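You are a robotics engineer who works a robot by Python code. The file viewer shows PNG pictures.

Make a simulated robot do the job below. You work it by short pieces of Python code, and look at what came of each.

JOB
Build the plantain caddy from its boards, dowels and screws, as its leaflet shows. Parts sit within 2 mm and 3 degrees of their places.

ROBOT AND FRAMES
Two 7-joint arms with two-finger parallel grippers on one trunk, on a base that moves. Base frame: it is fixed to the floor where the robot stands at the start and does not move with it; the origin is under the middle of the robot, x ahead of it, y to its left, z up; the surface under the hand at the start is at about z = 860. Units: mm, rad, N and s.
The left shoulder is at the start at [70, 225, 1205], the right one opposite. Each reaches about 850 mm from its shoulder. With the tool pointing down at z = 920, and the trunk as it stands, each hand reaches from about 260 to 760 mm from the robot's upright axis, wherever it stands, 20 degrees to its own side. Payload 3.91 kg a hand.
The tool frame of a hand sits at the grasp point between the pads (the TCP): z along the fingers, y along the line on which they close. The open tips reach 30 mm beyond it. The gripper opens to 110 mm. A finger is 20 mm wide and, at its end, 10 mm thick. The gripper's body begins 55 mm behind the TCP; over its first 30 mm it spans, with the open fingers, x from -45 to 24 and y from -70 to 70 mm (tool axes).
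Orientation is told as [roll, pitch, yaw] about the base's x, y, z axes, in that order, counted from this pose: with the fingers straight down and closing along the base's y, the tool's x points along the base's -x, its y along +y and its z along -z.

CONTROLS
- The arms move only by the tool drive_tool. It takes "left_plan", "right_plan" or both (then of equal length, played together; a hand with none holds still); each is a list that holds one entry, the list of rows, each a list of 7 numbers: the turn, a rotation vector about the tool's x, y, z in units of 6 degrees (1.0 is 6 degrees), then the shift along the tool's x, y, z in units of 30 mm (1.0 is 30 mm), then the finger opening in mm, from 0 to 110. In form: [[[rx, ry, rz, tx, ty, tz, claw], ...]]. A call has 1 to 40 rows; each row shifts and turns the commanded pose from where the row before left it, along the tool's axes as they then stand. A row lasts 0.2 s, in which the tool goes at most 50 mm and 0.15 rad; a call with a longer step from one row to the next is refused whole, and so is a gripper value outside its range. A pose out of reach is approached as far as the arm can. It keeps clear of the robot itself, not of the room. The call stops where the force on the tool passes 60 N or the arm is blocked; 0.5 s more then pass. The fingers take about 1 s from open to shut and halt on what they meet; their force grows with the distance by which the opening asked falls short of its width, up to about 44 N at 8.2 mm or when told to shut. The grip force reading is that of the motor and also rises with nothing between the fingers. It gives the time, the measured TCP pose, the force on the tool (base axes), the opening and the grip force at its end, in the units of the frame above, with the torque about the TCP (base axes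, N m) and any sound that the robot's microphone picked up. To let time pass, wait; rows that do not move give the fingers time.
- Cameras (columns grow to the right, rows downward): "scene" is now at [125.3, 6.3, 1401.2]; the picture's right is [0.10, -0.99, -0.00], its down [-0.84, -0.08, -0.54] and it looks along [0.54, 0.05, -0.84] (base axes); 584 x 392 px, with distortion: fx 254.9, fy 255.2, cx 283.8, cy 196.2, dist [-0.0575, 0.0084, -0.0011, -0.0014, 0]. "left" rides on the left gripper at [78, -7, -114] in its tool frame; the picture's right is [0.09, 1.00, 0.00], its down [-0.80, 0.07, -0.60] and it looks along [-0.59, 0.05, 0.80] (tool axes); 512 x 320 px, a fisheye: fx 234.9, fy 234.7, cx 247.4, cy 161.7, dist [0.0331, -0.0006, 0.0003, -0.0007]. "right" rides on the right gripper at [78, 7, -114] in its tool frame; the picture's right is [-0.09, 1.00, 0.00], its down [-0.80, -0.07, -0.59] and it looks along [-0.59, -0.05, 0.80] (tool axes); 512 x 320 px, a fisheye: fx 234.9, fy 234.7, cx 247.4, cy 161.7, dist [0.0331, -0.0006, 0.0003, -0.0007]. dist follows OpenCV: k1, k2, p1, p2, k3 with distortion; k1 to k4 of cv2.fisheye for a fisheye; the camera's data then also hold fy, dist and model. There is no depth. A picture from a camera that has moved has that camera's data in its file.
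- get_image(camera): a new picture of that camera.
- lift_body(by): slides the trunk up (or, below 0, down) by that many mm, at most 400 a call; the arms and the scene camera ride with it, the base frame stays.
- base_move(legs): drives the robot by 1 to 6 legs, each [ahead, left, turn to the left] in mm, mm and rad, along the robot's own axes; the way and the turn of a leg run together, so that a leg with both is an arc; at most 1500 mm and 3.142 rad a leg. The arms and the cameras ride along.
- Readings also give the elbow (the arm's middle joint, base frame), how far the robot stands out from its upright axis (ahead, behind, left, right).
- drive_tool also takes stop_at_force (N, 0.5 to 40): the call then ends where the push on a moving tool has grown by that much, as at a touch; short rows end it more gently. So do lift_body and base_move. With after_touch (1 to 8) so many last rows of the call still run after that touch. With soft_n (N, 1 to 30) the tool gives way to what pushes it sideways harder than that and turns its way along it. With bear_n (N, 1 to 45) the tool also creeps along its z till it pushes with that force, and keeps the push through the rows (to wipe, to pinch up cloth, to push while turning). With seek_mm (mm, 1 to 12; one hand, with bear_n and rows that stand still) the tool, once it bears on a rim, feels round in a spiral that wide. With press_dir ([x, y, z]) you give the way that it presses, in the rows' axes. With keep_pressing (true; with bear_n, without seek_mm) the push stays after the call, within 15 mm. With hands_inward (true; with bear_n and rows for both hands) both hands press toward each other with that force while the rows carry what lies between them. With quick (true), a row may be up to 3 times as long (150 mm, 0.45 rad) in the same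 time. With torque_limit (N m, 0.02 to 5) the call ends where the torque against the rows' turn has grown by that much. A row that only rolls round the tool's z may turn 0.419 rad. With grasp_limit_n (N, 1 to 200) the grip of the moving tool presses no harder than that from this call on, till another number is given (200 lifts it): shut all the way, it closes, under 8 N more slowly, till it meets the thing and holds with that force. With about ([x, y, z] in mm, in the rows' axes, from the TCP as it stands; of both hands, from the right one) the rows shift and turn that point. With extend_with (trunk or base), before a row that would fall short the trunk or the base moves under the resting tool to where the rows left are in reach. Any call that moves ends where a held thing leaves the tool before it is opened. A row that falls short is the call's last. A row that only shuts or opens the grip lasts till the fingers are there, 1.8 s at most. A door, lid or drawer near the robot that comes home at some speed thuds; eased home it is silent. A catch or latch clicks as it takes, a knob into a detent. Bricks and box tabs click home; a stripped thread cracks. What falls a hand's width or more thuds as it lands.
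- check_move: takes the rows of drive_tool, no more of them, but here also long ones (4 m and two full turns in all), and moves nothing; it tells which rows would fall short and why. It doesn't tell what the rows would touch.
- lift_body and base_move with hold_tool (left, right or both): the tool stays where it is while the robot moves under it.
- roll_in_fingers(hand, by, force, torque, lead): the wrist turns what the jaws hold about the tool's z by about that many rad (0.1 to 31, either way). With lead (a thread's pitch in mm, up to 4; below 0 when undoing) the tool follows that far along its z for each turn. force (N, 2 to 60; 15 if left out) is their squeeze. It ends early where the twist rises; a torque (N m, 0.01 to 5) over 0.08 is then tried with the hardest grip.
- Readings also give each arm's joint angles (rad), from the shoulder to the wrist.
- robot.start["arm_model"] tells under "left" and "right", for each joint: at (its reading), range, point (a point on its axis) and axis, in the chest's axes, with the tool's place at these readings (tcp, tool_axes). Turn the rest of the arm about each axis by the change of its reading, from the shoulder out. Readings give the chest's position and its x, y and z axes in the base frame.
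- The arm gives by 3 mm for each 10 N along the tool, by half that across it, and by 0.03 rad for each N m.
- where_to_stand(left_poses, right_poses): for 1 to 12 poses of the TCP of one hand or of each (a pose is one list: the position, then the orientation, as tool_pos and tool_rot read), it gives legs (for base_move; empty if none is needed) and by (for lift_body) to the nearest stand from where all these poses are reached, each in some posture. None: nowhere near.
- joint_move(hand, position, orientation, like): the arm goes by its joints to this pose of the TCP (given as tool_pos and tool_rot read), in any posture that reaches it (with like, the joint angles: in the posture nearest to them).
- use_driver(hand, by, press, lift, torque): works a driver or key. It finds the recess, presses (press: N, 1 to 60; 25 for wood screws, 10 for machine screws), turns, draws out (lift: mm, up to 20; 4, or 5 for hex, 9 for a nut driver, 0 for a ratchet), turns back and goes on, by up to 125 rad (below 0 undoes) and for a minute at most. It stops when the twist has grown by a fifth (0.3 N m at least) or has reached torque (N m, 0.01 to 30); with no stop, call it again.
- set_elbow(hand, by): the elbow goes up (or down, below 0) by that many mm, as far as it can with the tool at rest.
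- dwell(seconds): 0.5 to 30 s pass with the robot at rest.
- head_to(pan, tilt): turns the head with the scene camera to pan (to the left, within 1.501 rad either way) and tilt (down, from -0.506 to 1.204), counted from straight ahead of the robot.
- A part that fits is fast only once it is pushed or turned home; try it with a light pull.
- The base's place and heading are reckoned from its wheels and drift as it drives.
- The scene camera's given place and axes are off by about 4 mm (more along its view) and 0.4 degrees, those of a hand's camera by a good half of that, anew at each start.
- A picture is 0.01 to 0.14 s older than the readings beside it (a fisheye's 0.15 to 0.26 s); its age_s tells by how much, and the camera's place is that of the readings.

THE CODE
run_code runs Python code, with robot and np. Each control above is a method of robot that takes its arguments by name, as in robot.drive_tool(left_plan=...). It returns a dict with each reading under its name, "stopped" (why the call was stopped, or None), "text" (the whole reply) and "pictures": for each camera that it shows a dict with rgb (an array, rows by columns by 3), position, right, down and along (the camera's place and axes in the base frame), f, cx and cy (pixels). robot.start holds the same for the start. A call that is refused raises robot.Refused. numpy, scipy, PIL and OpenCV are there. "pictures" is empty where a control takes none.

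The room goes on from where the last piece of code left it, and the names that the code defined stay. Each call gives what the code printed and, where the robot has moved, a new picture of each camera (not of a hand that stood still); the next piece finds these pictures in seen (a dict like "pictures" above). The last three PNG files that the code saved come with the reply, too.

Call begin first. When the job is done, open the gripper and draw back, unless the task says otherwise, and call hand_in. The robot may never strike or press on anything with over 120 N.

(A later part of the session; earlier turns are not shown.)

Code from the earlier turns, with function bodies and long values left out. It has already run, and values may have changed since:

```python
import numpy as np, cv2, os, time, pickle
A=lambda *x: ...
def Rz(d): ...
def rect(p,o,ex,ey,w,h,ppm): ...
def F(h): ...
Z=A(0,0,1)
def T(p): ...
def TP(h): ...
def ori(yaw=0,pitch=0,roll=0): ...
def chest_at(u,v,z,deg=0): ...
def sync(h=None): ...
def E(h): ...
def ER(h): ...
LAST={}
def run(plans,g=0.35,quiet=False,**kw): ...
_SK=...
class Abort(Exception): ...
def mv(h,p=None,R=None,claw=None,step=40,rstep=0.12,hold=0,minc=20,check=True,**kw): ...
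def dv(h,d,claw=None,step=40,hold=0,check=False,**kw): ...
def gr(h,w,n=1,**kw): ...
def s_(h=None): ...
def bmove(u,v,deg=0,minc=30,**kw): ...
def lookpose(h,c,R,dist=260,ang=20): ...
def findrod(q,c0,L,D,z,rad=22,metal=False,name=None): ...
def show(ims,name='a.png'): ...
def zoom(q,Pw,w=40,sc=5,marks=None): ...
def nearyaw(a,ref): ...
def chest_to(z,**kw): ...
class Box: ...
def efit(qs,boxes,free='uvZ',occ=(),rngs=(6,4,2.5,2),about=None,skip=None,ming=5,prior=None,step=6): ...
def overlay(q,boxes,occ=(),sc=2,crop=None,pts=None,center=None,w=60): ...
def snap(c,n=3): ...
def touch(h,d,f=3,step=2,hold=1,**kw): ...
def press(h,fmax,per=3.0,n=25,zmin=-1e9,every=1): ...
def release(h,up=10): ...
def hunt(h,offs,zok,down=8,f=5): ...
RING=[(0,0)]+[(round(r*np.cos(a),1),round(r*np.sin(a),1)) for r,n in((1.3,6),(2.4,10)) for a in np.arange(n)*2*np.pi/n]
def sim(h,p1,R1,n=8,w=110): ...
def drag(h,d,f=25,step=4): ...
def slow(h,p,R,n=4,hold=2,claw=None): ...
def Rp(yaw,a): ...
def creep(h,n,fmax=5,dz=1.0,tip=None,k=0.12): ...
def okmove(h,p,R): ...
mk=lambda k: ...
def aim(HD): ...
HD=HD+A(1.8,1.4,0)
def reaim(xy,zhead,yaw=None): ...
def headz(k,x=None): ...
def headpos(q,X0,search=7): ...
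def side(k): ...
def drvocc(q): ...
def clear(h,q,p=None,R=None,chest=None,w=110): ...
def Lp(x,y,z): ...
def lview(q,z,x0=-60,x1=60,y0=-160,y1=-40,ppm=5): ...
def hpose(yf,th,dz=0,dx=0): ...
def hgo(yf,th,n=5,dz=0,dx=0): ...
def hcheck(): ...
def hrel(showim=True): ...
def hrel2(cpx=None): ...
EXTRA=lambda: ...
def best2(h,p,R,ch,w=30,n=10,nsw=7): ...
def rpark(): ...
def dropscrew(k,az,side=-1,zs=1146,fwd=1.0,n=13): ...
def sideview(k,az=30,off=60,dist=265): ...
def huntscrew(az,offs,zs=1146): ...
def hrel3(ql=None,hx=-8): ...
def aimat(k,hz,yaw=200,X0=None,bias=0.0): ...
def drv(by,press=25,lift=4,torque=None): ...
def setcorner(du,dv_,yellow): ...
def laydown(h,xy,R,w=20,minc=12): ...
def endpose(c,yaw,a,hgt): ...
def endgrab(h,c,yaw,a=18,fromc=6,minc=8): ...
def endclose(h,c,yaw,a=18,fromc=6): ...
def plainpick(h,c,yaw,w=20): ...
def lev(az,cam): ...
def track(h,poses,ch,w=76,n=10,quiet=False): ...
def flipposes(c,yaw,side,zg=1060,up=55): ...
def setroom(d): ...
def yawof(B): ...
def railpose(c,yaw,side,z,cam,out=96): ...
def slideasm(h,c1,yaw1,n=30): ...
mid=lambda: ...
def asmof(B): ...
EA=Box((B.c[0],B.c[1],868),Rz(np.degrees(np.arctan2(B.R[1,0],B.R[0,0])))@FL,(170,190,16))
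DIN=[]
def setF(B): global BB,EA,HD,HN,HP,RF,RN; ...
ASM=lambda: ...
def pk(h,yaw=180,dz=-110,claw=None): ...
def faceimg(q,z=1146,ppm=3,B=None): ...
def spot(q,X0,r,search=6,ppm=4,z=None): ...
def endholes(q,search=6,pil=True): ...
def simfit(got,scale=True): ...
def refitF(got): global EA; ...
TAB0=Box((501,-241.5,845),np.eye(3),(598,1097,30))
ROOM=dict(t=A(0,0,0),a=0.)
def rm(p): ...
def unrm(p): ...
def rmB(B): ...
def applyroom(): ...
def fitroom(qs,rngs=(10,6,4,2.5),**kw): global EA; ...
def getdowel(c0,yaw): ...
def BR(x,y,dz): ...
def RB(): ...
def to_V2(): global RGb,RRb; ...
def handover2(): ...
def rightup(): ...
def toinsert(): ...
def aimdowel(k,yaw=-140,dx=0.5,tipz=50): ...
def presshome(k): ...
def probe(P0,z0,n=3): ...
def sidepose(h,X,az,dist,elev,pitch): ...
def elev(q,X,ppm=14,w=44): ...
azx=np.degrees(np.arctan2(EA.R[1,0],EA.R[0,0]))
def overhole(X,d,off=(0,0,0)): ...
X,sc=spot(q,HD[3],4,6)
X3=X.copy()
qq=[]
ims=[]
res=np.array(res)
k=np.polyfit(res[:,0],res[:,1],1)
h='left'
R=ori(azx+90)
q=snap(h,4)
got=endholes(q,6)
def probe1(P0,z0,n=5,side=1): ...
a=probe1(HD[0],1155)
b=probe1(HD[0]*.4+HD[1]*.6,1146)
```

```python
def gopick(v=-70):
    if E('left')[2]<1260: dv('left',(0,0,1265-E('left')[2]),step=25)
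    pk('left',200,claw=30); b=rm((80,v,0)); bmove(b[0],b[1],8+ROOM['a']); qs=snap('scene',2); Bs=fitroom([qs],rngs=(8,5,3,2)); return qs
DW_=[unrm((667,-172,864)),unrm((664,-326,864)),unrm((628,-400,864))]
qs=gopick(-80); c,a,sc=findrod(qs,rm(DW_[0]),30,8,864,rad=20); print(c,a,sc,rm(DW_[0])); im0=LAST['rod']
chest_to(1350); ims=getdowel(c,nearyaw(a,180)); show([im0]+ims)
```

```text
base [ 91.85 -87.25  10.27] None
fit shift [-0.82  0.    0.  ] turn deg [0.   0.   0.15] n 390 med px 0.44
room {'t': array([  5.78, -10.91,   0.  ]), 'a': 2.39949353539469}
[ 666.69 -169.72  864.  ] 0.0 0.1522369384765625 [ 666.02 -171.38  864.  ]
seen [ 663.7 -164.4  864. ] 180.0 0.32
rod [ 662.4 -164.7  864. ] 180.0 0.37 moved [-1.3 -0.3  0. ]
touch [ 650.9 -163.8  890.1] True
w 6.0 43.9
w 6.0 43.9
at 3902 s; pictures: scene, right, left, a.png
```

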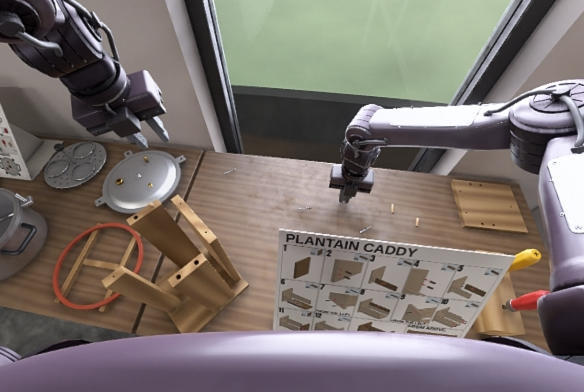

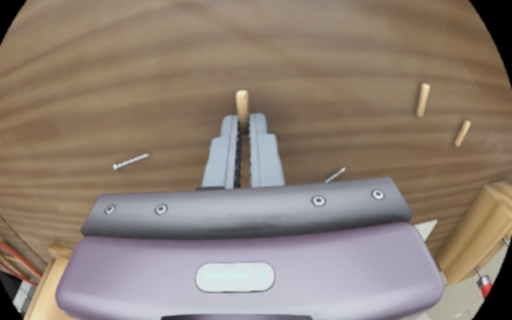

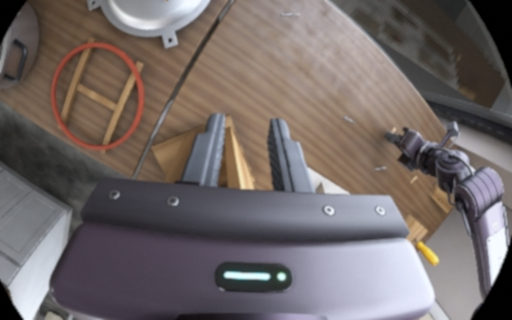

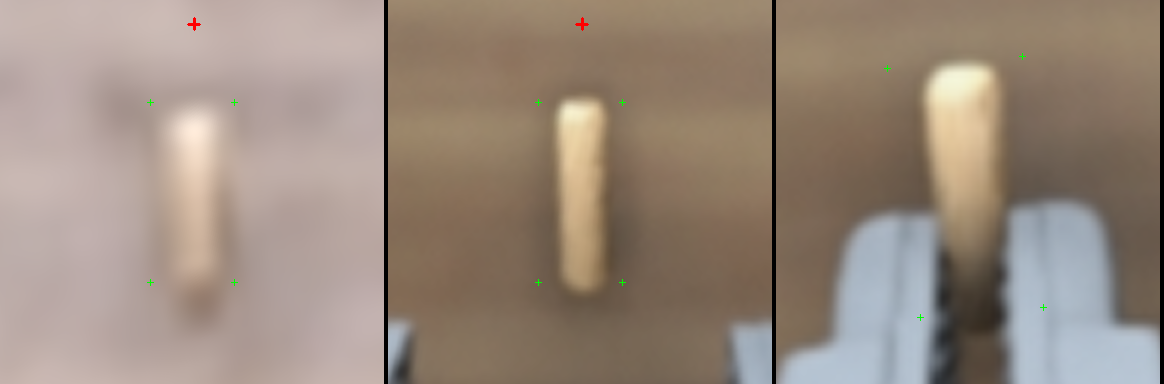

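```python
rightup(); to_V2(); im1=handover2(); toinsert()
qs=snap('scene',3); Bs=efit([qs],ASM(),'uvZ',rngs=(8,5,3,2)); setF(Bs[0])
im=aimdowel(1); ok=hunt('left',RING[:7],1146+50-2.5,down=9,f=4); print(ok); show([im1,im,zoom(snap('scene'),HD[1],25,7)])
```

```text
left w 6.2 [-1.1 -1.3 -0.2]
base [-159.2   -34.68   10.38] None
fit shift [-3.91 -1.99  0.  ] turn deg [0.   0.   0.72] n 632 med px 0.25
refit [ 3.94  2.7  -0.48 -0.  ] 4
hole [-0.7 -0.3  0. ] 0.59
  (0, 0) z 1194.3 free [-0.  -0.4  3.7] [ 0.01 -0.02  0.05]
True
at 3945 s; pictures: scene, right, left, a.png
```

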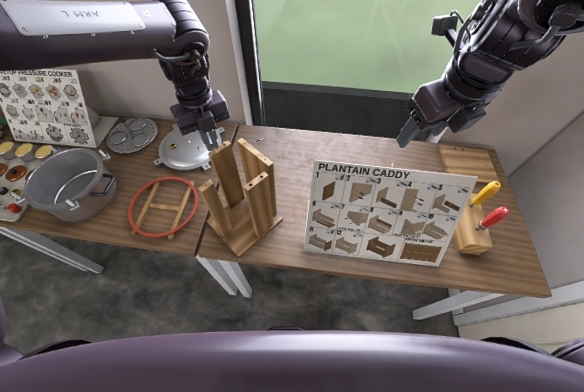

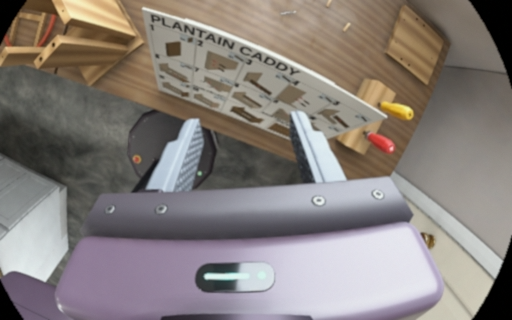

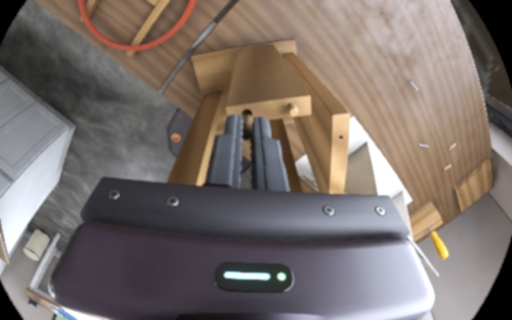

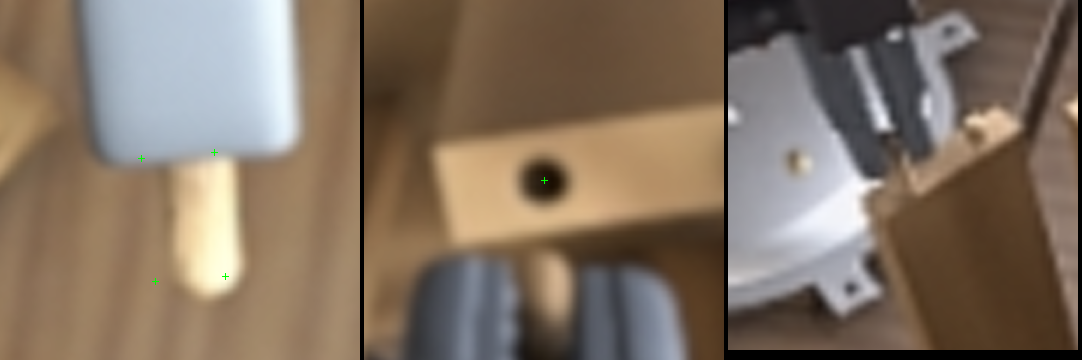

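```python
creep('left',5,9,dz=1.0,k=.2); s_('left'); print(E('left')); show([zoom(snap('left',4),HD[1],22,10,[HD[1]])])
```

```text
1194.3 [-0.4  0.5  7.3]; 1194.3 [-0.3  1.   9.6]; 
L [ 373.7  243.4 1194.3] rpy [  -0.1    0.1 -140.3] F [-0.3  1.   9.6] M [-0.02  0.03 -0.01] w 6.2 g 43.7 q [ 1.98  0.41 -2.23  1.35 -1.17  0.46 -0.14] (15, 'asm/fing')
[ 375.98  243.32 1190.15]
at 3947 s; pictures: scene, a.png
```

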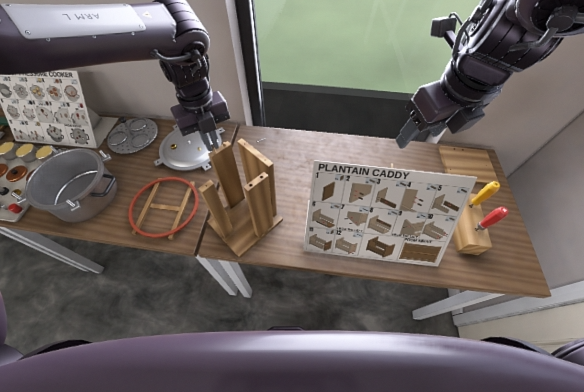

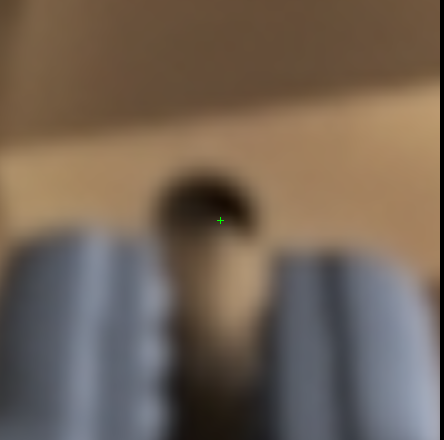

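```python
h='left'; R=ER(h); slow(h,E(h)+A(0,0,8),R,n=3,hold=2); slow(h,E(h)+R@A(1.9,-0.8,0),R,n=2,hold=2)
def hunt2(h,offs,zok,down=9,f=5):
    p0=E(h)
    for o in offs:
        slow(h,A(p0[0]+o[0],p0[1]+o[1],p0[2]),ER(h),n=1,hold=2)
        s=touch(h,(0,0,-down),f,0.5); z=TP(h)[2]; print(' ',o,'z %.1f'%z,'stop' if s else 'free',T(F(h)).round(1))
        if z<zok: return True
        slow(h,A(*E(h)[:2],p0[2]),ER(h),n=2,hold=1)
    return False
ok=hunt2(h,RING[:7],1192.3,down=11); print(ok); show([zoom(snap('left',4),HD[1],22,10,[HD[1]])])
```

```text
(0, 0) z 1189.4 stop [ 1.4 -0.8 -1.8]
True
at 3954 s; pictures: scene, left, a.png
```

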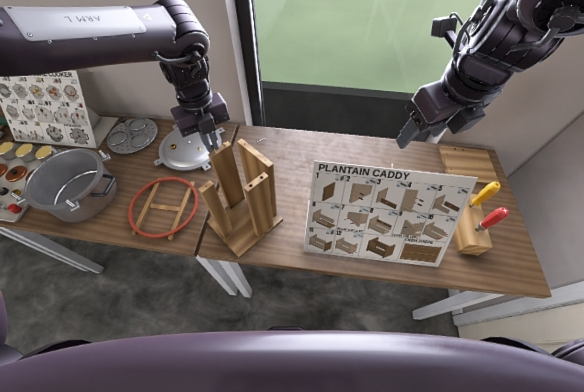

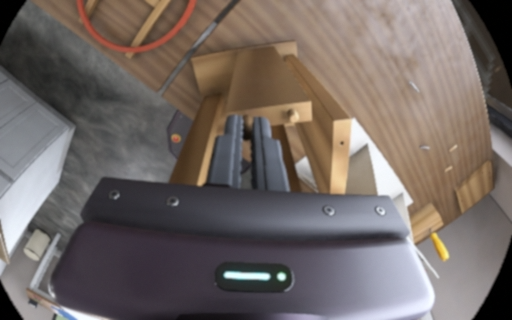

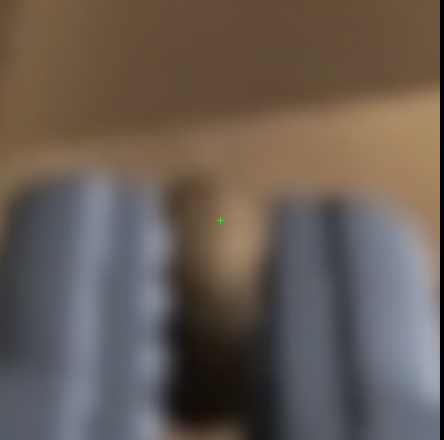

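```python
press('left',33,per=3,n=20,zmin=1178.5); s_('left')
def letgo():
    h='left'; R=ER(h); f=T(F(h))[2]; run({h:[[0,0,0,0,0,-f*.33/30,0]]+[[0,0,0,0,0,0,0]]*2},g=0); sync(h); gr(h,20,2)
    p=E(h); mv(h,A(p[0],p[1],1146+30+28),R,step=10,minc=5); gr(h,0,2)
def height(n=3):
    h='left'; o=[]
    for i in range(n):
        s=touch(h,(0,0,-18),3,0.7); o.append(TP(h)[2]-30-1146); dv(h,(0,0,2.5+.3*i),hold=1)
    print('proud',np.round(o,1)); return float(np.mean(o))
letgo(); height()
```

```text
1189.7 [1. 1. 7.]; 1188.8 [1. 0. 7.]; 1185.9 [ 1. -0. 11.]; 1184.1 [-1. -0. 14.]; 1180.7 [-1.  1. 13.]; 1177.7 [ 0.  1. 12.]; 
L [ 375.4  244.2 1177.7] rpy [  -0.1    0.1 -140.3] F [ 0.4  0.9 12.1] M [-0.    0.06  0.  ] w 6.2 g 43.8 q [ 1.94  0.4  -2.23  1.34 -1.15  0.44 -0.14] (4, 'asm/fing')
Traceback (most recent call last):
  File "code340", line 10, in <module>
    letgo(); height()
    ~~~~~^^
  File "code340", line 4, in letgo
    p=E(h); mv(h,A(p[0],p[1],1146+30+28),R,step=10,minc=5); gr(h,0,2)
            ~~^^^^^^^^^^^^^^^^^^^^^^^^^^^^^^^^^^^^^^^^^^^^
Abort: clearance (0, 'asm/fing')
at 3961 s; pictures: scene, left
```

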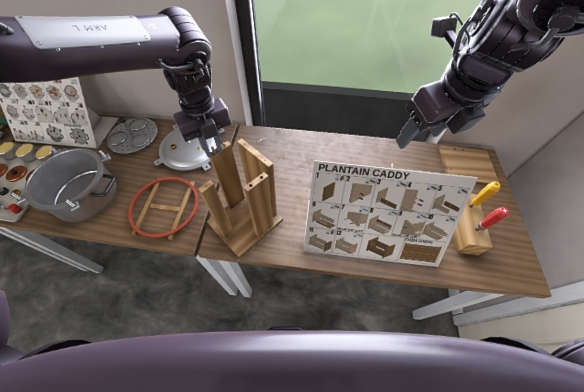

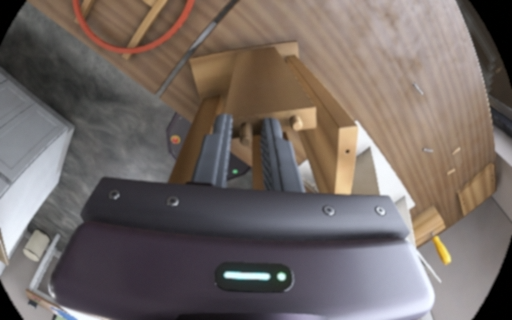

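```python
def letgo():
    h='left'; R=ER(h); f=T(F(h))[2]; run({h:[[0,0,0,0,0,-f*.33/30,0]]+[[0,0,0,0,0,0,0]]*2},g=0); sync(h); gr(h,20,2)
    dv(h,(0,0,1146+30+28-E(h)[2]),step=10); gr(h,0,2)
dv('left',(0,0,1146+30+28-E('left')[2]),step=10); gr('left',0,2); print(height())
```

```text
proud [19.4 19.9 19.6]
19.633333333333365
at 3972 s; pictures: scene, left
```

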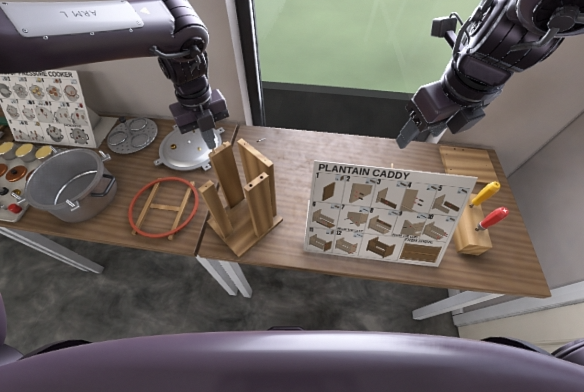

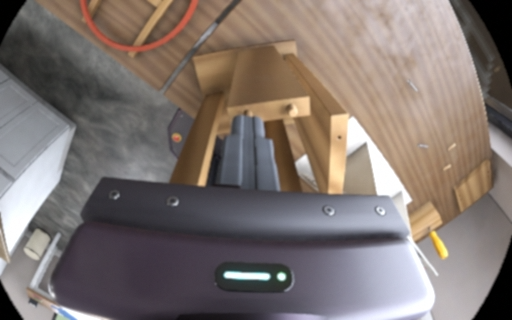

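```python
def presshome2(k,fmax=48):
    h='left'; R=ER(h); press(h,fmax,per=4,every=2,n=30); release(h,4); p=height()
    dv(h,(0,0,20)); mv(h,HD[k]+A(0,0,90)-20*R[:,0],R,claw=70,hold=4,check=False); q=snap(h)
    if k not in DIN: DIN.append(k)
    setF(EA); return zoom(q,HD[k],50,4,[HD[k]+A(0,0,z) for z in(0,9)])
show([presshome2(1)])
```

```text
1195.0 [-1. -1.  2.]; 1195.4 [-1.  1. 17.]; 1192.4 [-0. -2. 25.]; 1188.8 [-2.  1. 36.]; 1184.8 [-1.  2. 41.]; 1183.6 [-2.  1. 53.]; 
proud [9.9 8.3 9.6]
at 3994 s; pictures: scene, left, a.png
```

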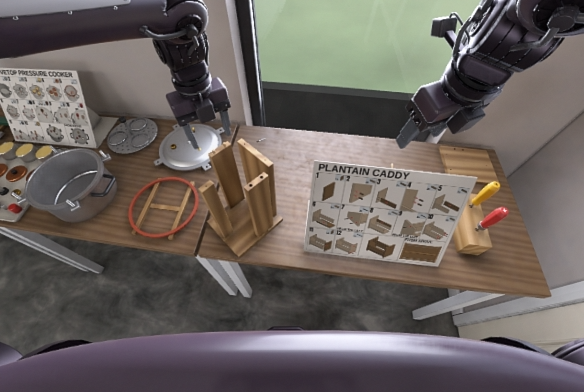

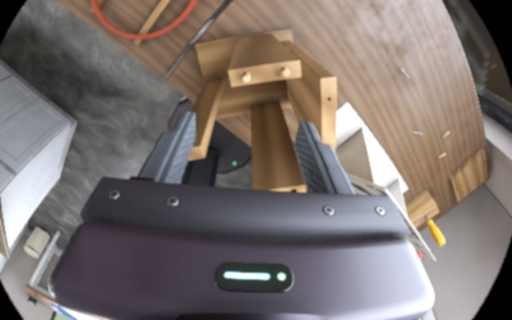

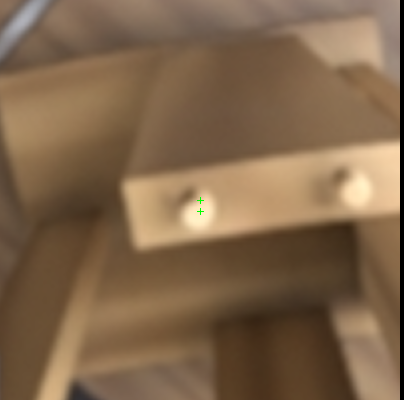

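```python
qs=gopick(-150); c,a,sc=findrod(qs,rm(DW_[1]),30,8,864,rad=20); print(c,a,sc,rm(DW_[1])); im0=LAST['rod']
chest_to(1360); ims=getdowel(c,nearyaw(a,180)); show([im0]+ims)
```

```text
base [  92.22 -161.99    9.92] None
fit shift [-1.31  1.37  0.  ] turn deg [0.   0.   0.11] n 403 med px 0.48
room {'t': array([  4.06, -10.33,   0.  ]), 'a': 2.5052510891297866}
[ 662.61 -322.59  864.  ] 178.5 0.18840423226356506 [ 662.28 -323.59  864.  ]
seen [ 659.3 -314.9  864. ] 181.5 0.33
rod [ 658.3 -316.6  864. ] 181.5 0.36 moved [-1.  -1.7  0. ]
touch [ 644.8 -316.3  890.2] True
w 6.2 44.3
w 6.2 44.1
at 4014 s; pictures: scene, right, left, a.png
```

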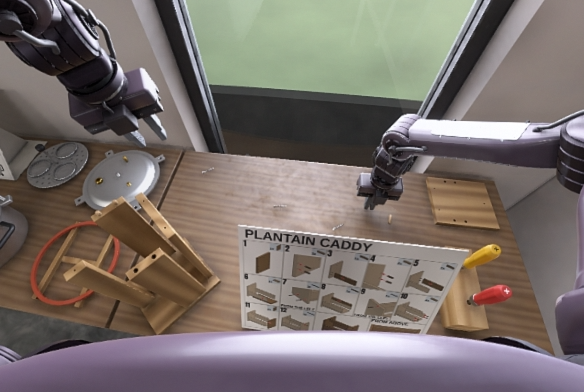

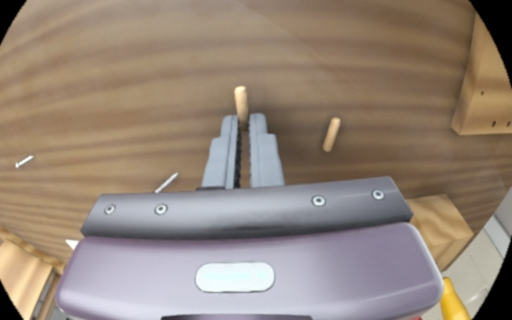

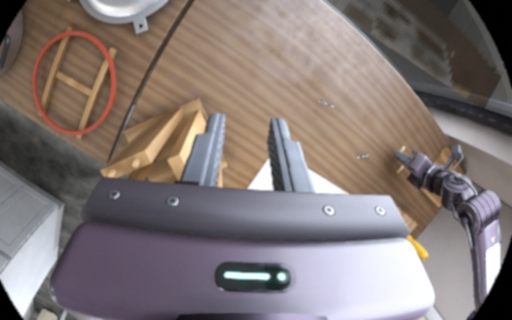

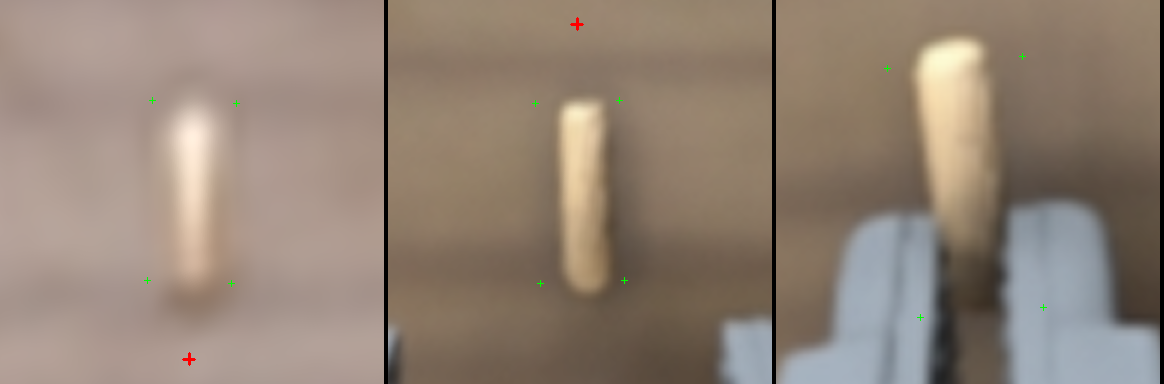

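```python
rightup(); to_V2(); im1=handover2(); toinsert()
qs=snap('scene',3); Bs=efit([qs],ASM(),'uvZ',rngs=(8,5,3,2)); setF(Bs[0])
im=aimdowel(2,dx=0,tipz=47); ok=hunt2('left',RING[:1],1146+46-3,down=11); print(ok); show([im1,im,zoom(snap('left',4),HD[2],22,8,[HD[2]])])
```

```text
left w 6.2 [ 1.3  0.1 -0.1]
base [-160.29  -38.73   10.15] None
fit shift [-4.83 -1.62  0.  ] turn deg [0.   0.   0.72] n 633 med px 0.25
refit [ 3.85  4.45 -0.95 -0.  ] 3
hole [-0.8 -1.6  0. ] 0.63
  (0, 0) z 1186.9 stop [ 0.8  0.8 -0.1]
True
at 4056 s; pictures: scene, right, left, a.png
```

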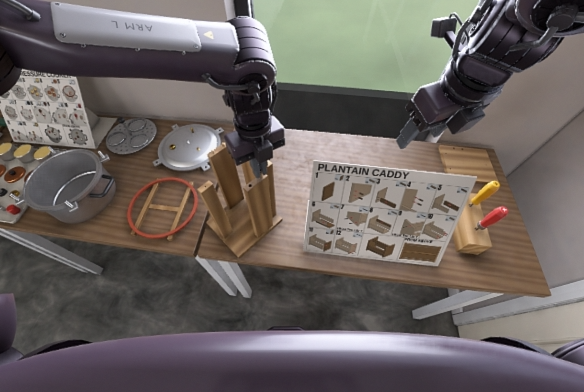

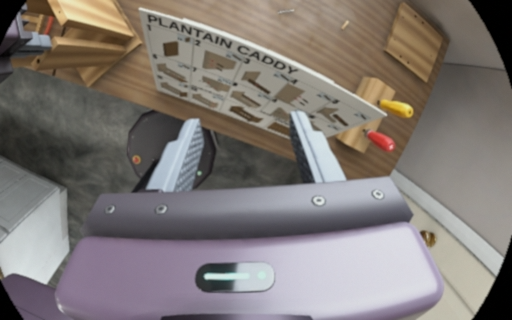

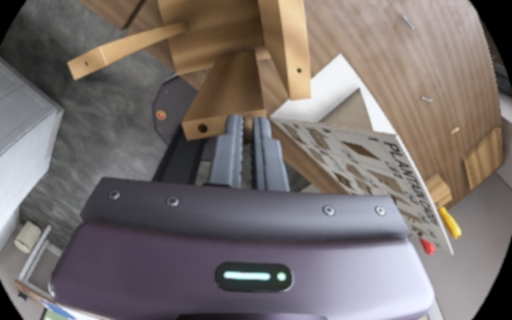

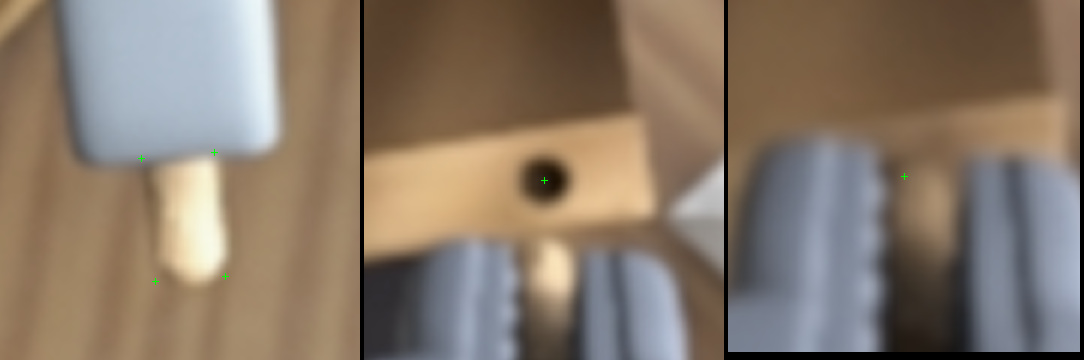

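```python
press('left',17,per=3,n=10,zmin=1180); letgo(); p=height(1)
if not 15<p<24: raise Abort('height')
im3=presshome2(2,47)
qs=gopick(-200); c,a,sc=findrod(qs,rm(DW_[2]),30,8,864,rad=20); print(c,a,sc,rm(DW_[2]))
chest_to(1370); ims=getdowel(c,nearyaw(a,180)); show([im3]+ims)
```

```text
1187.7 [-1.  2.  4.]; 1185.5 [-1.  3.  6.]; 1183.6 [-0.  2.  9.]; 1180.8 [-2.  1.  9.]; 1178.7 [-1. -0.  6.]; 
proud [22.3]
1198.9 [0. 1. 4.]; 1196.0 [-1.  1. 16.]; 1192.2 [-2.  2. 26.]; 1188.2 [-1.  1. 33.]; 1185.8 [-5.  1. 41.]; 1184.4 [-0.  0. 43.]; 1183.6 [-1. -1. 45.];   >> stops so far: 1, the hardest at 84 N | stopped in row 3 (left hand): the force on the tool passed its limit at 84 N (the readings are from after the stop); the commanded pose is now the measured one

  >> stops so far: 1, the hardest at 84 N
  >> stops so far: 1, the hardest at 84 N
  >> stops so far: 1, the hardest at 84 N
  >> stops so far: 1, the hardest at 84 N
proud [8.7 8.5 8.6]
  >> stops so far: 1, the hardest at 84 N
  >> stops so far: 1, the hardest at 84 N
  >> stops so far: 1, the hardest at 84 N
  >> stops so far: 1, the hardest at 84 N
base [  97.15 -207.31   10.21] None
fit shift [-0.57  2.77  0.  ] turn deg [0.   0.   0.46] n 386 med px 0.50
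room {'t': array([  1.71, -11.  ,   0.  ]), 'a': 2.968521152278457}
[ 627.04 -393.38  864.  ] 168.0 0.21540001034736633 [ 627.37 -393.38  864.  ]
  >> stops so far: 1, the hardest at 84 N
  >> stops so far: 1, the hardest at 84 N
seen [ 623.4 -386.   864. ] 169.5 0.37
  >> stops so far: 1, the hardest at 84 N
  >> stops so far: 1, the hardest at 84 N
rod [ 623.7 -386.4  864. ] 171.0 0.4 moved [ 0.3 -0.3  0. ]
  >> stops so far: 1, the hardest at 84 N
touch [ 610.2 -382.7  888.5] True
  >> stops so far: 1, the hardest at 84 N
  >> stops so far: 1, the hardest at 84 N
w 6.3 44.3
  >> stops so far: 1, the hardest at 84 N
w 6.3 43.5
at 4113 s; hardest force stop 84 N; pictures: scene, right, left, a.png
```

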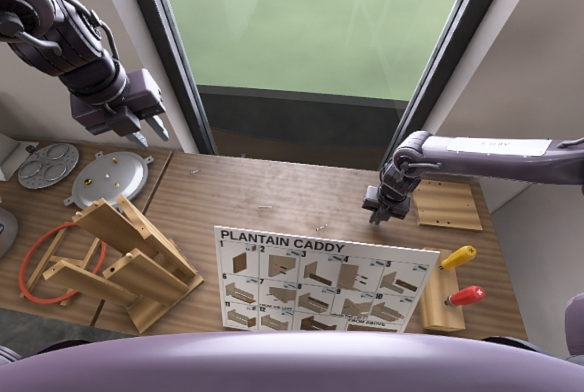

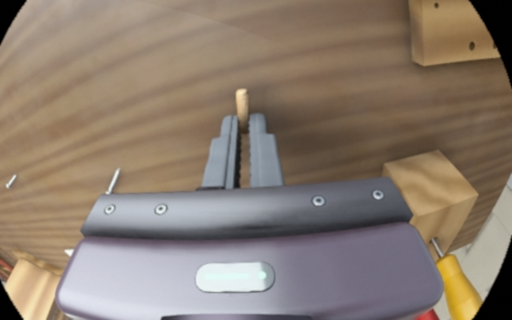

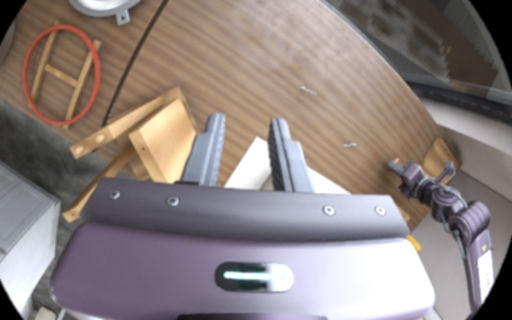

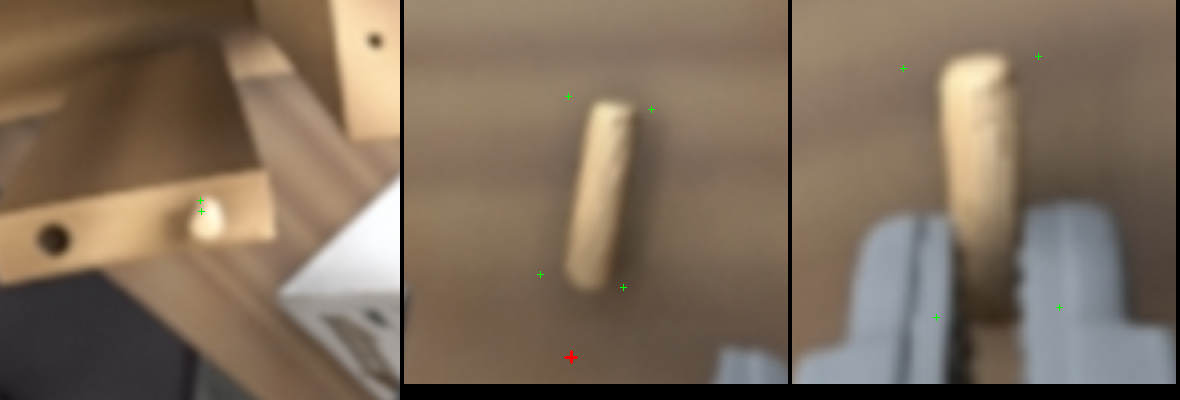

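```python
_SK=_SK+('stops so far',) if 'stops so far' not in _SK else _SK
rightup(); to_V2(); im1=handover2(); toinsert()
qs=snap('scene',3); Bs=efit([qs],ASM(),'uvZ',rngs=(8,5,3,2)); setF(Bs[0])
im=aimdowel(3,dx=0,tipz=48.5); ok=hunt2('left',RING[:1],1146+48-3,down=11); print(ok); show([im1,im,zoom(snap('left',4),HD[3],22,8,[HD[3]])])
```

```text
left w 6.5 [-0.7 -1.6  1. ]
base [-159.78  -43.01   10.32] None
fit shift [-3.07 -2.41  0.  ] turn deg [0.   0.   1.02] n 635 med px 0.29
refit [ 3.82  3.3  -0.67 -0.  ] 2
hole [-0.2  0.2  0. ] 0.65
  (0, 0) z 1188.5 stop [-0.7  0.4 -0.8]
True
at 4155 s; pictures: scene, right, left, a.png
```

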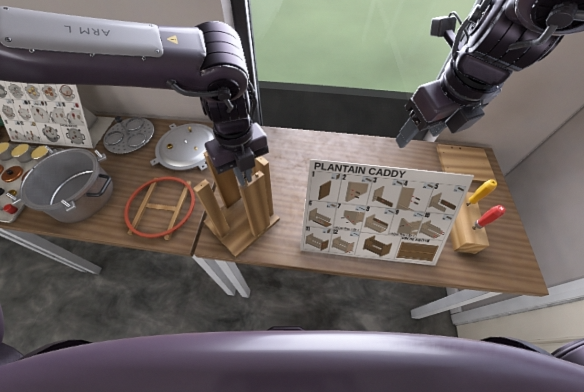

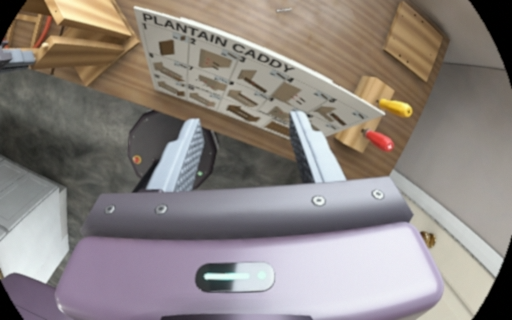

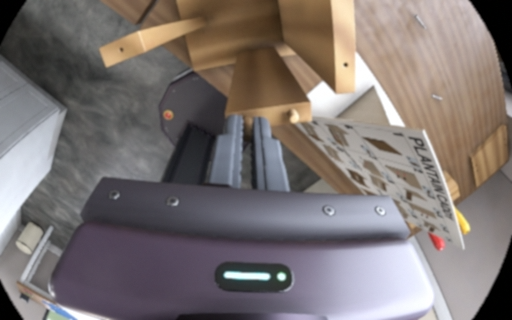

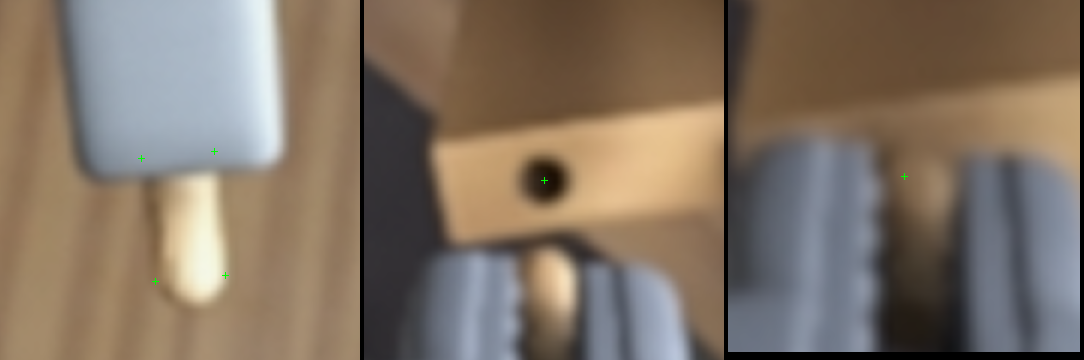

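```python
h='left'; press(h,15,per=3,n=8,zmin=1182); letgo(); p=height(1)
if not 15<p<25: raise Abort('height')
press(h,35,per=4,every=2,n=20)
r=run({h:[[0,0,0,0,0,0,0]]*10},bear_n=43); s_(h); release(h,4); print(height())
```

```text
1188.8 [1. 1. 5.]; 1186.5 [-1.  1.  9.]; 1184.6 [-1.  1.  6.]; 1182.5 [-1. -0.  6.]; 1178.9 [-2.  1. 11.]; 
proud [20.7]
1195.8 [-1. -0.  4.]; 1194.5 [ 0.  1. 18.]; 1190.5 [-1.  2. 26.]; 1187.9 [ 5. -1. 29.]; 1186.6 [ 3. -1. 33.]; 1184.6 [-1.  0. 42.]; 
  >> stopped in row 9 (left hand): the force on the tool passed its limit at 74 N (the readings are from after the stop); the commanded pose is now the measured one
L [ 298.2  126.8 1185.7] rpy [   0.1    0.1 -140.1] F [-3.1  4.7  8.8] M [ 0.09  0.1  -0.01] w 1.0 g 0.3 q [ 1.99  0.39 -2.07  1.75 -1.18  0.32  0.27] (6, 'asm/fing')
proud [9.1 7.9 8.6]
8.533333333333303
at 4190 s; hardest force stop 74 N; pictures: scene, left
```

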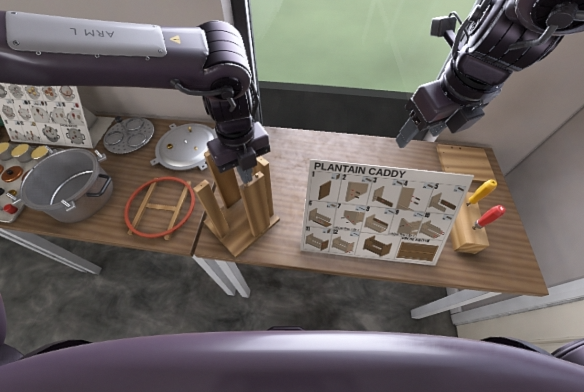

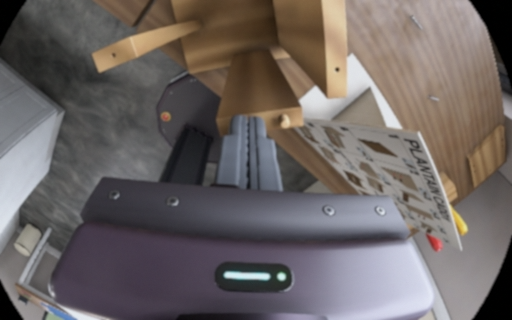

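```python
h='left'; dv(h,(0,0,25)); DIN.append(3); setF(EA); R=Rp(-140,-8); c=A(EA.c[0],EA.c[1],1146)
mv(h,lookpose(h,c,R,dist=260,ang=19),R,claw=100,hold=4); q=snap(h,5); Bs=efit([q],ASM(),'uvZ',rngs=(4,3,2)); setF(Bs[0])
im=faceimg(q,z=1152,ppm=3).copy(); show([im,overlay(q,ASM(),sc=2.5,crop=(130,0,380,190))]); print(EA)
```

```text
fit shift [-2.12 -1.04  0.  ] turn deg [ 0.    0.   -0.42] n 493 med px 0.24
Box([328.  191.2 868. ], rot [160.47  81.55   0.  ])
at 4193 s; pictures: scene, left, a.png
```

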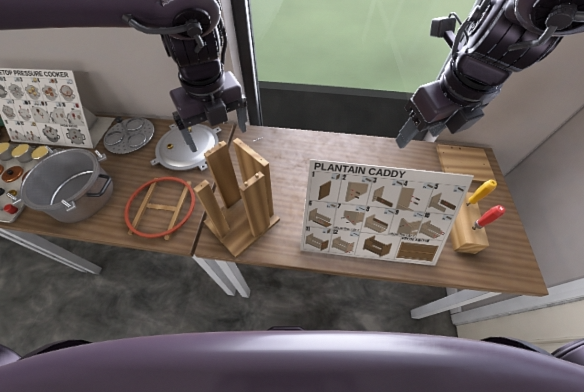

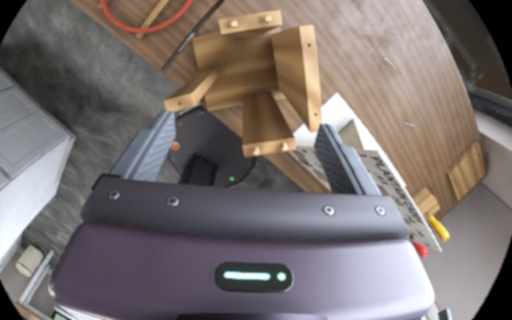

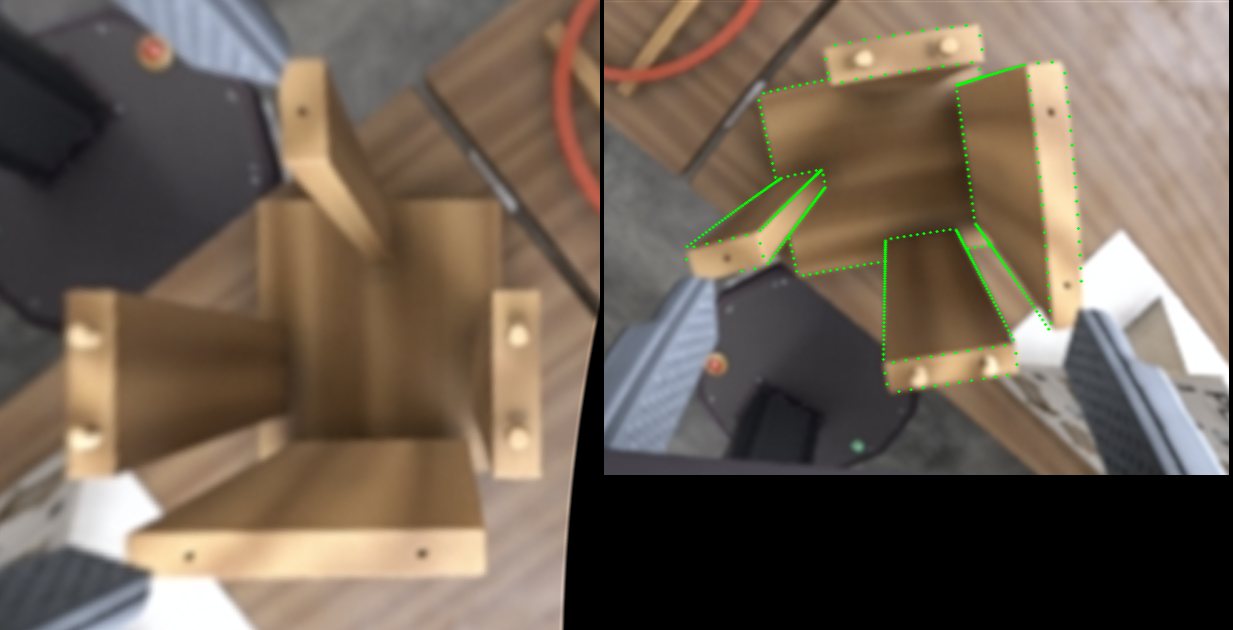

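```python
pk('left',200,claw=30); EAN=Box(unrm(EA.c),Rz(-ROOM['a'])@EA.R,EA.h*2)
for b in ((85,-350,1330,10),(85,-400,1330,15),(0,-380,1300,0),(-100,-400,1300,-10)):
    bb=rm((b[0],b[1],0)); ch=chest_at(bb[0],bb[1],b[2],b[3]+ROOM['a'])
    for P_ in ((680,-645,906),(560,-705,906),(660,-705,892),(345,-705,892)):
        print(b,P_,best2('right',rm(P_),ori(180),ch,w=60,n=5))
```

```text
(85, -350, 1330, 10) (680, -645, 906) [(0.3, (23, 'wall/cam'), [1.4, 0.9, -1.8, 1.1, -1.2, 0.0, -1.1])]
(85, -350, 1330, 10) (560, -705, 906) [(0.33, (64, 'drv/body'), [1.2, 1.3, -1.6, 1.6, -1.1, -0.1, -1.1])]
(85, -350, 1330, 10) (660, -705, 892) [(0.33, (43, 'wall/cam'), [1.3, 1.0, -1.7, 1.1, -1.1, 0.0, -1.2])]
(85, -350, 1330, 10) (345, -705, 892) [(0.27, (52, 'drv/body'), [-0.6, 2.0, -0.6, 2.2, -0.3, -0.3, -0.9])]
(85, -400, 1330, 15) (680, -645, 906) [(0.31, (23, 'wall/cam'), [1.3, 0.9, -1.8, 1.3, -1.2, -0.0, -0.9])]
(85, -400, 1330, 15) (560, -705, 906) [(0.23, (37, 'wall/upper'), [1.7, 1.3, -2.3, 1.8, -1.0, -0.1, -0.8])]
(85, -400, 1330, 15) (660, -705, 892) [(0.33, (43, 'wall/cam'), [1.2, 1.1, -1.7, 1.3, -1.1, -0.0, -1.1])]
(85, -400, 1330, 15) (345, -705, 892) [(0.13, (28, 'drv/fore'), [-0.6, -0.3, 0.4, 2.3, 0.9, -1.6, 2.0])]
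(0, -380, 1300, 0) (680, -645, 906) [(0.26, (23, 'wall/cam'), [1.1, -0.0, 0.1, 0.3, 0.7, -1.3, 2.5])]
(0, -380, 1300, 0) (560, -705, 906) [(0.34, (64, 'drv/body'), [1.6, 0.7, -2.0, 1.2, -1.1, 0.2, -1.0])]
(0, -380, 1300, 0) (660, -705, 892) [(0.32, (43, 'wall/cam'), [1.0, 0.0, 0.2, 0.4, 0.8, -1.3, 2.3])]
(0, -380, 1300, 0) (345, -705, 892) [(0.18, (52, 'drv/body'), [-1.0, 2.4, 0.1, 2.1, -0.5, -0.0, -0.6])]
(-100, -400, 1300, -10) (680, -645, 906) []
(-100, -400, 1300, -10) (560, -705, 906) []
(-100, -400, 1300, -10) (660, -705, 892) []
(-100, -400, 1300, -10) (345, -705, 892) [(0.27, (52, 'drv/body'), [1.7, 0.6, -2.3, 1.6, -0.9, 0.1, -0.7])]
at 4195 s; pictures: scene, left
```

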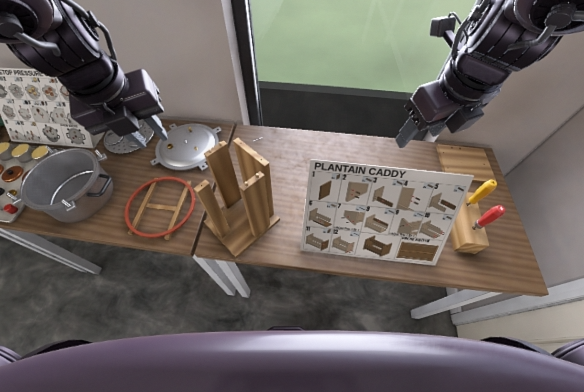

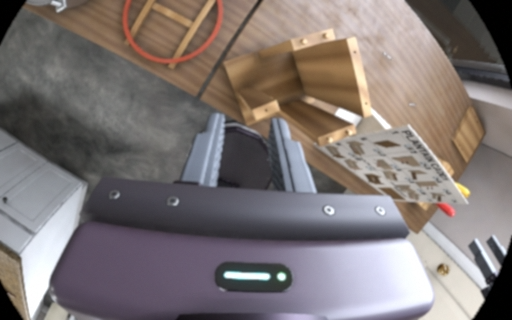

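```python
b=rm((75,-335,0)); bmove(b[0],b[1],2+ROOM['a']); qs=snap('scene',3); Bs=fitroom([qs],rngs=(8,5,3,2)); chest_to(1345)
EB=rmB(Box((693,-648,868),Rz(0),(170,190,16))); EB=efit([qs],[EB],'uvZ',rngs=(8,5,3,2))[0]; print(EB,unrm(EB.c))
R=Rz(ROOM['a'])@Rp(180,-14); mv('right',rm((600,-640,1170)),R,claw=60); mv('right',rm((640,-645,1060)),R,hold=4); s_('right')
q=snap('right',4); EB=efit([q],[EB],'uvZ',rngs=(8,5,3,2))[0]; print(EB,unrm(EB.c)); show([overlay(q,[EB,rmB(TAB0)],sc=2.2)])
```

```text
base [  95.11 -346.32    4.71] None
fit shift [ 1.04 -1.64  0.  ] turn deg [0.   0.   0.09] n 435 med px 0.56
room {'t': array([  2.41, -13.32,   0.  ]), 'a': 3.058695218321094}
fit shift [ 0.82 -2.39  0.  ] turn deg [0.   0.   0.02] n 127 med px 0.19
Box([ 729.8 -625.8  868. ], rot [0.   0.   3.07]) [ 693.69 -650.43  868.  ]
R [ 677.6 -625.  1060.4] rpy [   0.2   14.  -176.9] F [ 0.  -0.2  0.3] M [-0.03  0.01 -0.01] w 59.9 g 0.0 q [ 1.96  0.93 -2.2   1.64 -1.05  0.04 -0.85] (92, 'wall/cam')
fit shift [-9.18  7.37  0.  ] turn deg [ 0.    0.   -0.94] n 98 med px 0.12
Box([ 720.6 -618.4  868. ], rot [0.   0.   2.13]) [ 684.92 -642.58  868.  ]
at 4204 s; pictures: scene, right, left, a.png
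```

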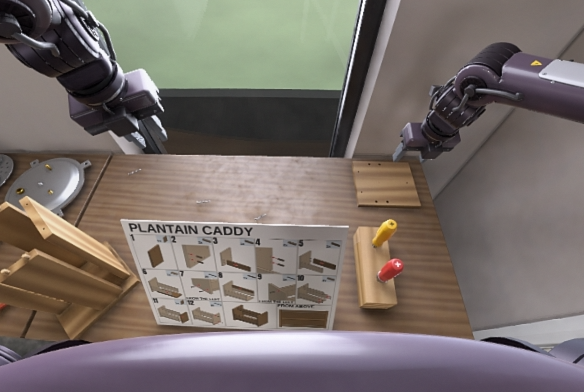

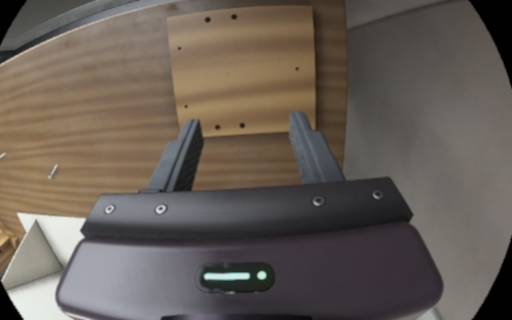

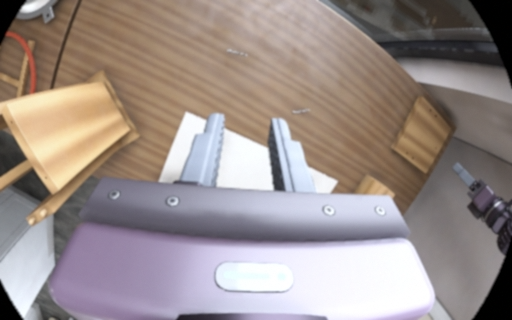

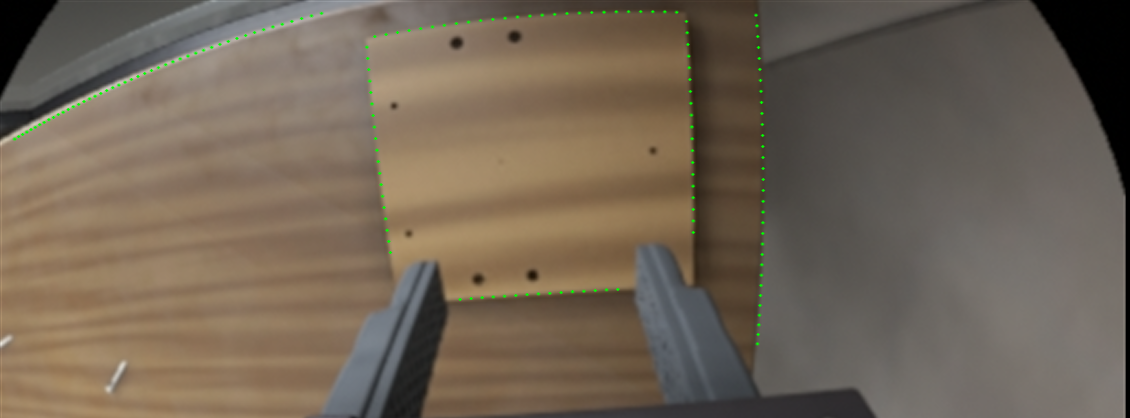

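```python
h='right'; Rr=Rz(ROOM['a']); R=Rr@ori(179); p=EB.c+Rr@A(-14,0,0)
mv(h,A(p[0]-15,p[1],985),R,claw=60,minc=15); mv(h,A(p[0],p[1],876+30+12),R,step=15,hold=2,minc=15)
d=Rr@A(-62,-60,0); print(sim(h,E(h)+d-A(0,0,12),R,w=60),okmove(h,E(h)+d-A(0,0,12),R))
drag(h,d,f=20); mv(h,E(h)+A(-10,0,130),Rr@Rp(180,-10),hold=4)
q=snap(h,4); EB=efit([q],[EB.moved(d)],'uvZ',rngs=(12,8,5,3,2))[0]; print(EB,unrm(EB.c)); show([overlay(q,[EB,rmB(TAB0)],sc=2.2)])
```

```text
(40, 'wall/cam') (True, 'every row is in reach')
on [ 706.8 -618.3  906.4] True
R [ 651.6 -678.8  904.1] rpy [   0.1    0.5 -177.8] F [ 1.9  1.9 20.6] M [-0.08  0.14  0.02] w 59.2 g 0.1 q [ 1.55  0.81 -2.19  1.24 -0.94  0.17 -1.04] (91, 'drv/body')
fit shift [2.54 4.6  0.  ] turn deg [ 0.    0.   -1.44] n 93 med px 0.21
Box([ 664.5 -677.1  868. ], rot [0.   0.   0.69]) [ 625.69 -698.13  868.  ]
at 4219 s; pictures: scene, right, a.png
```

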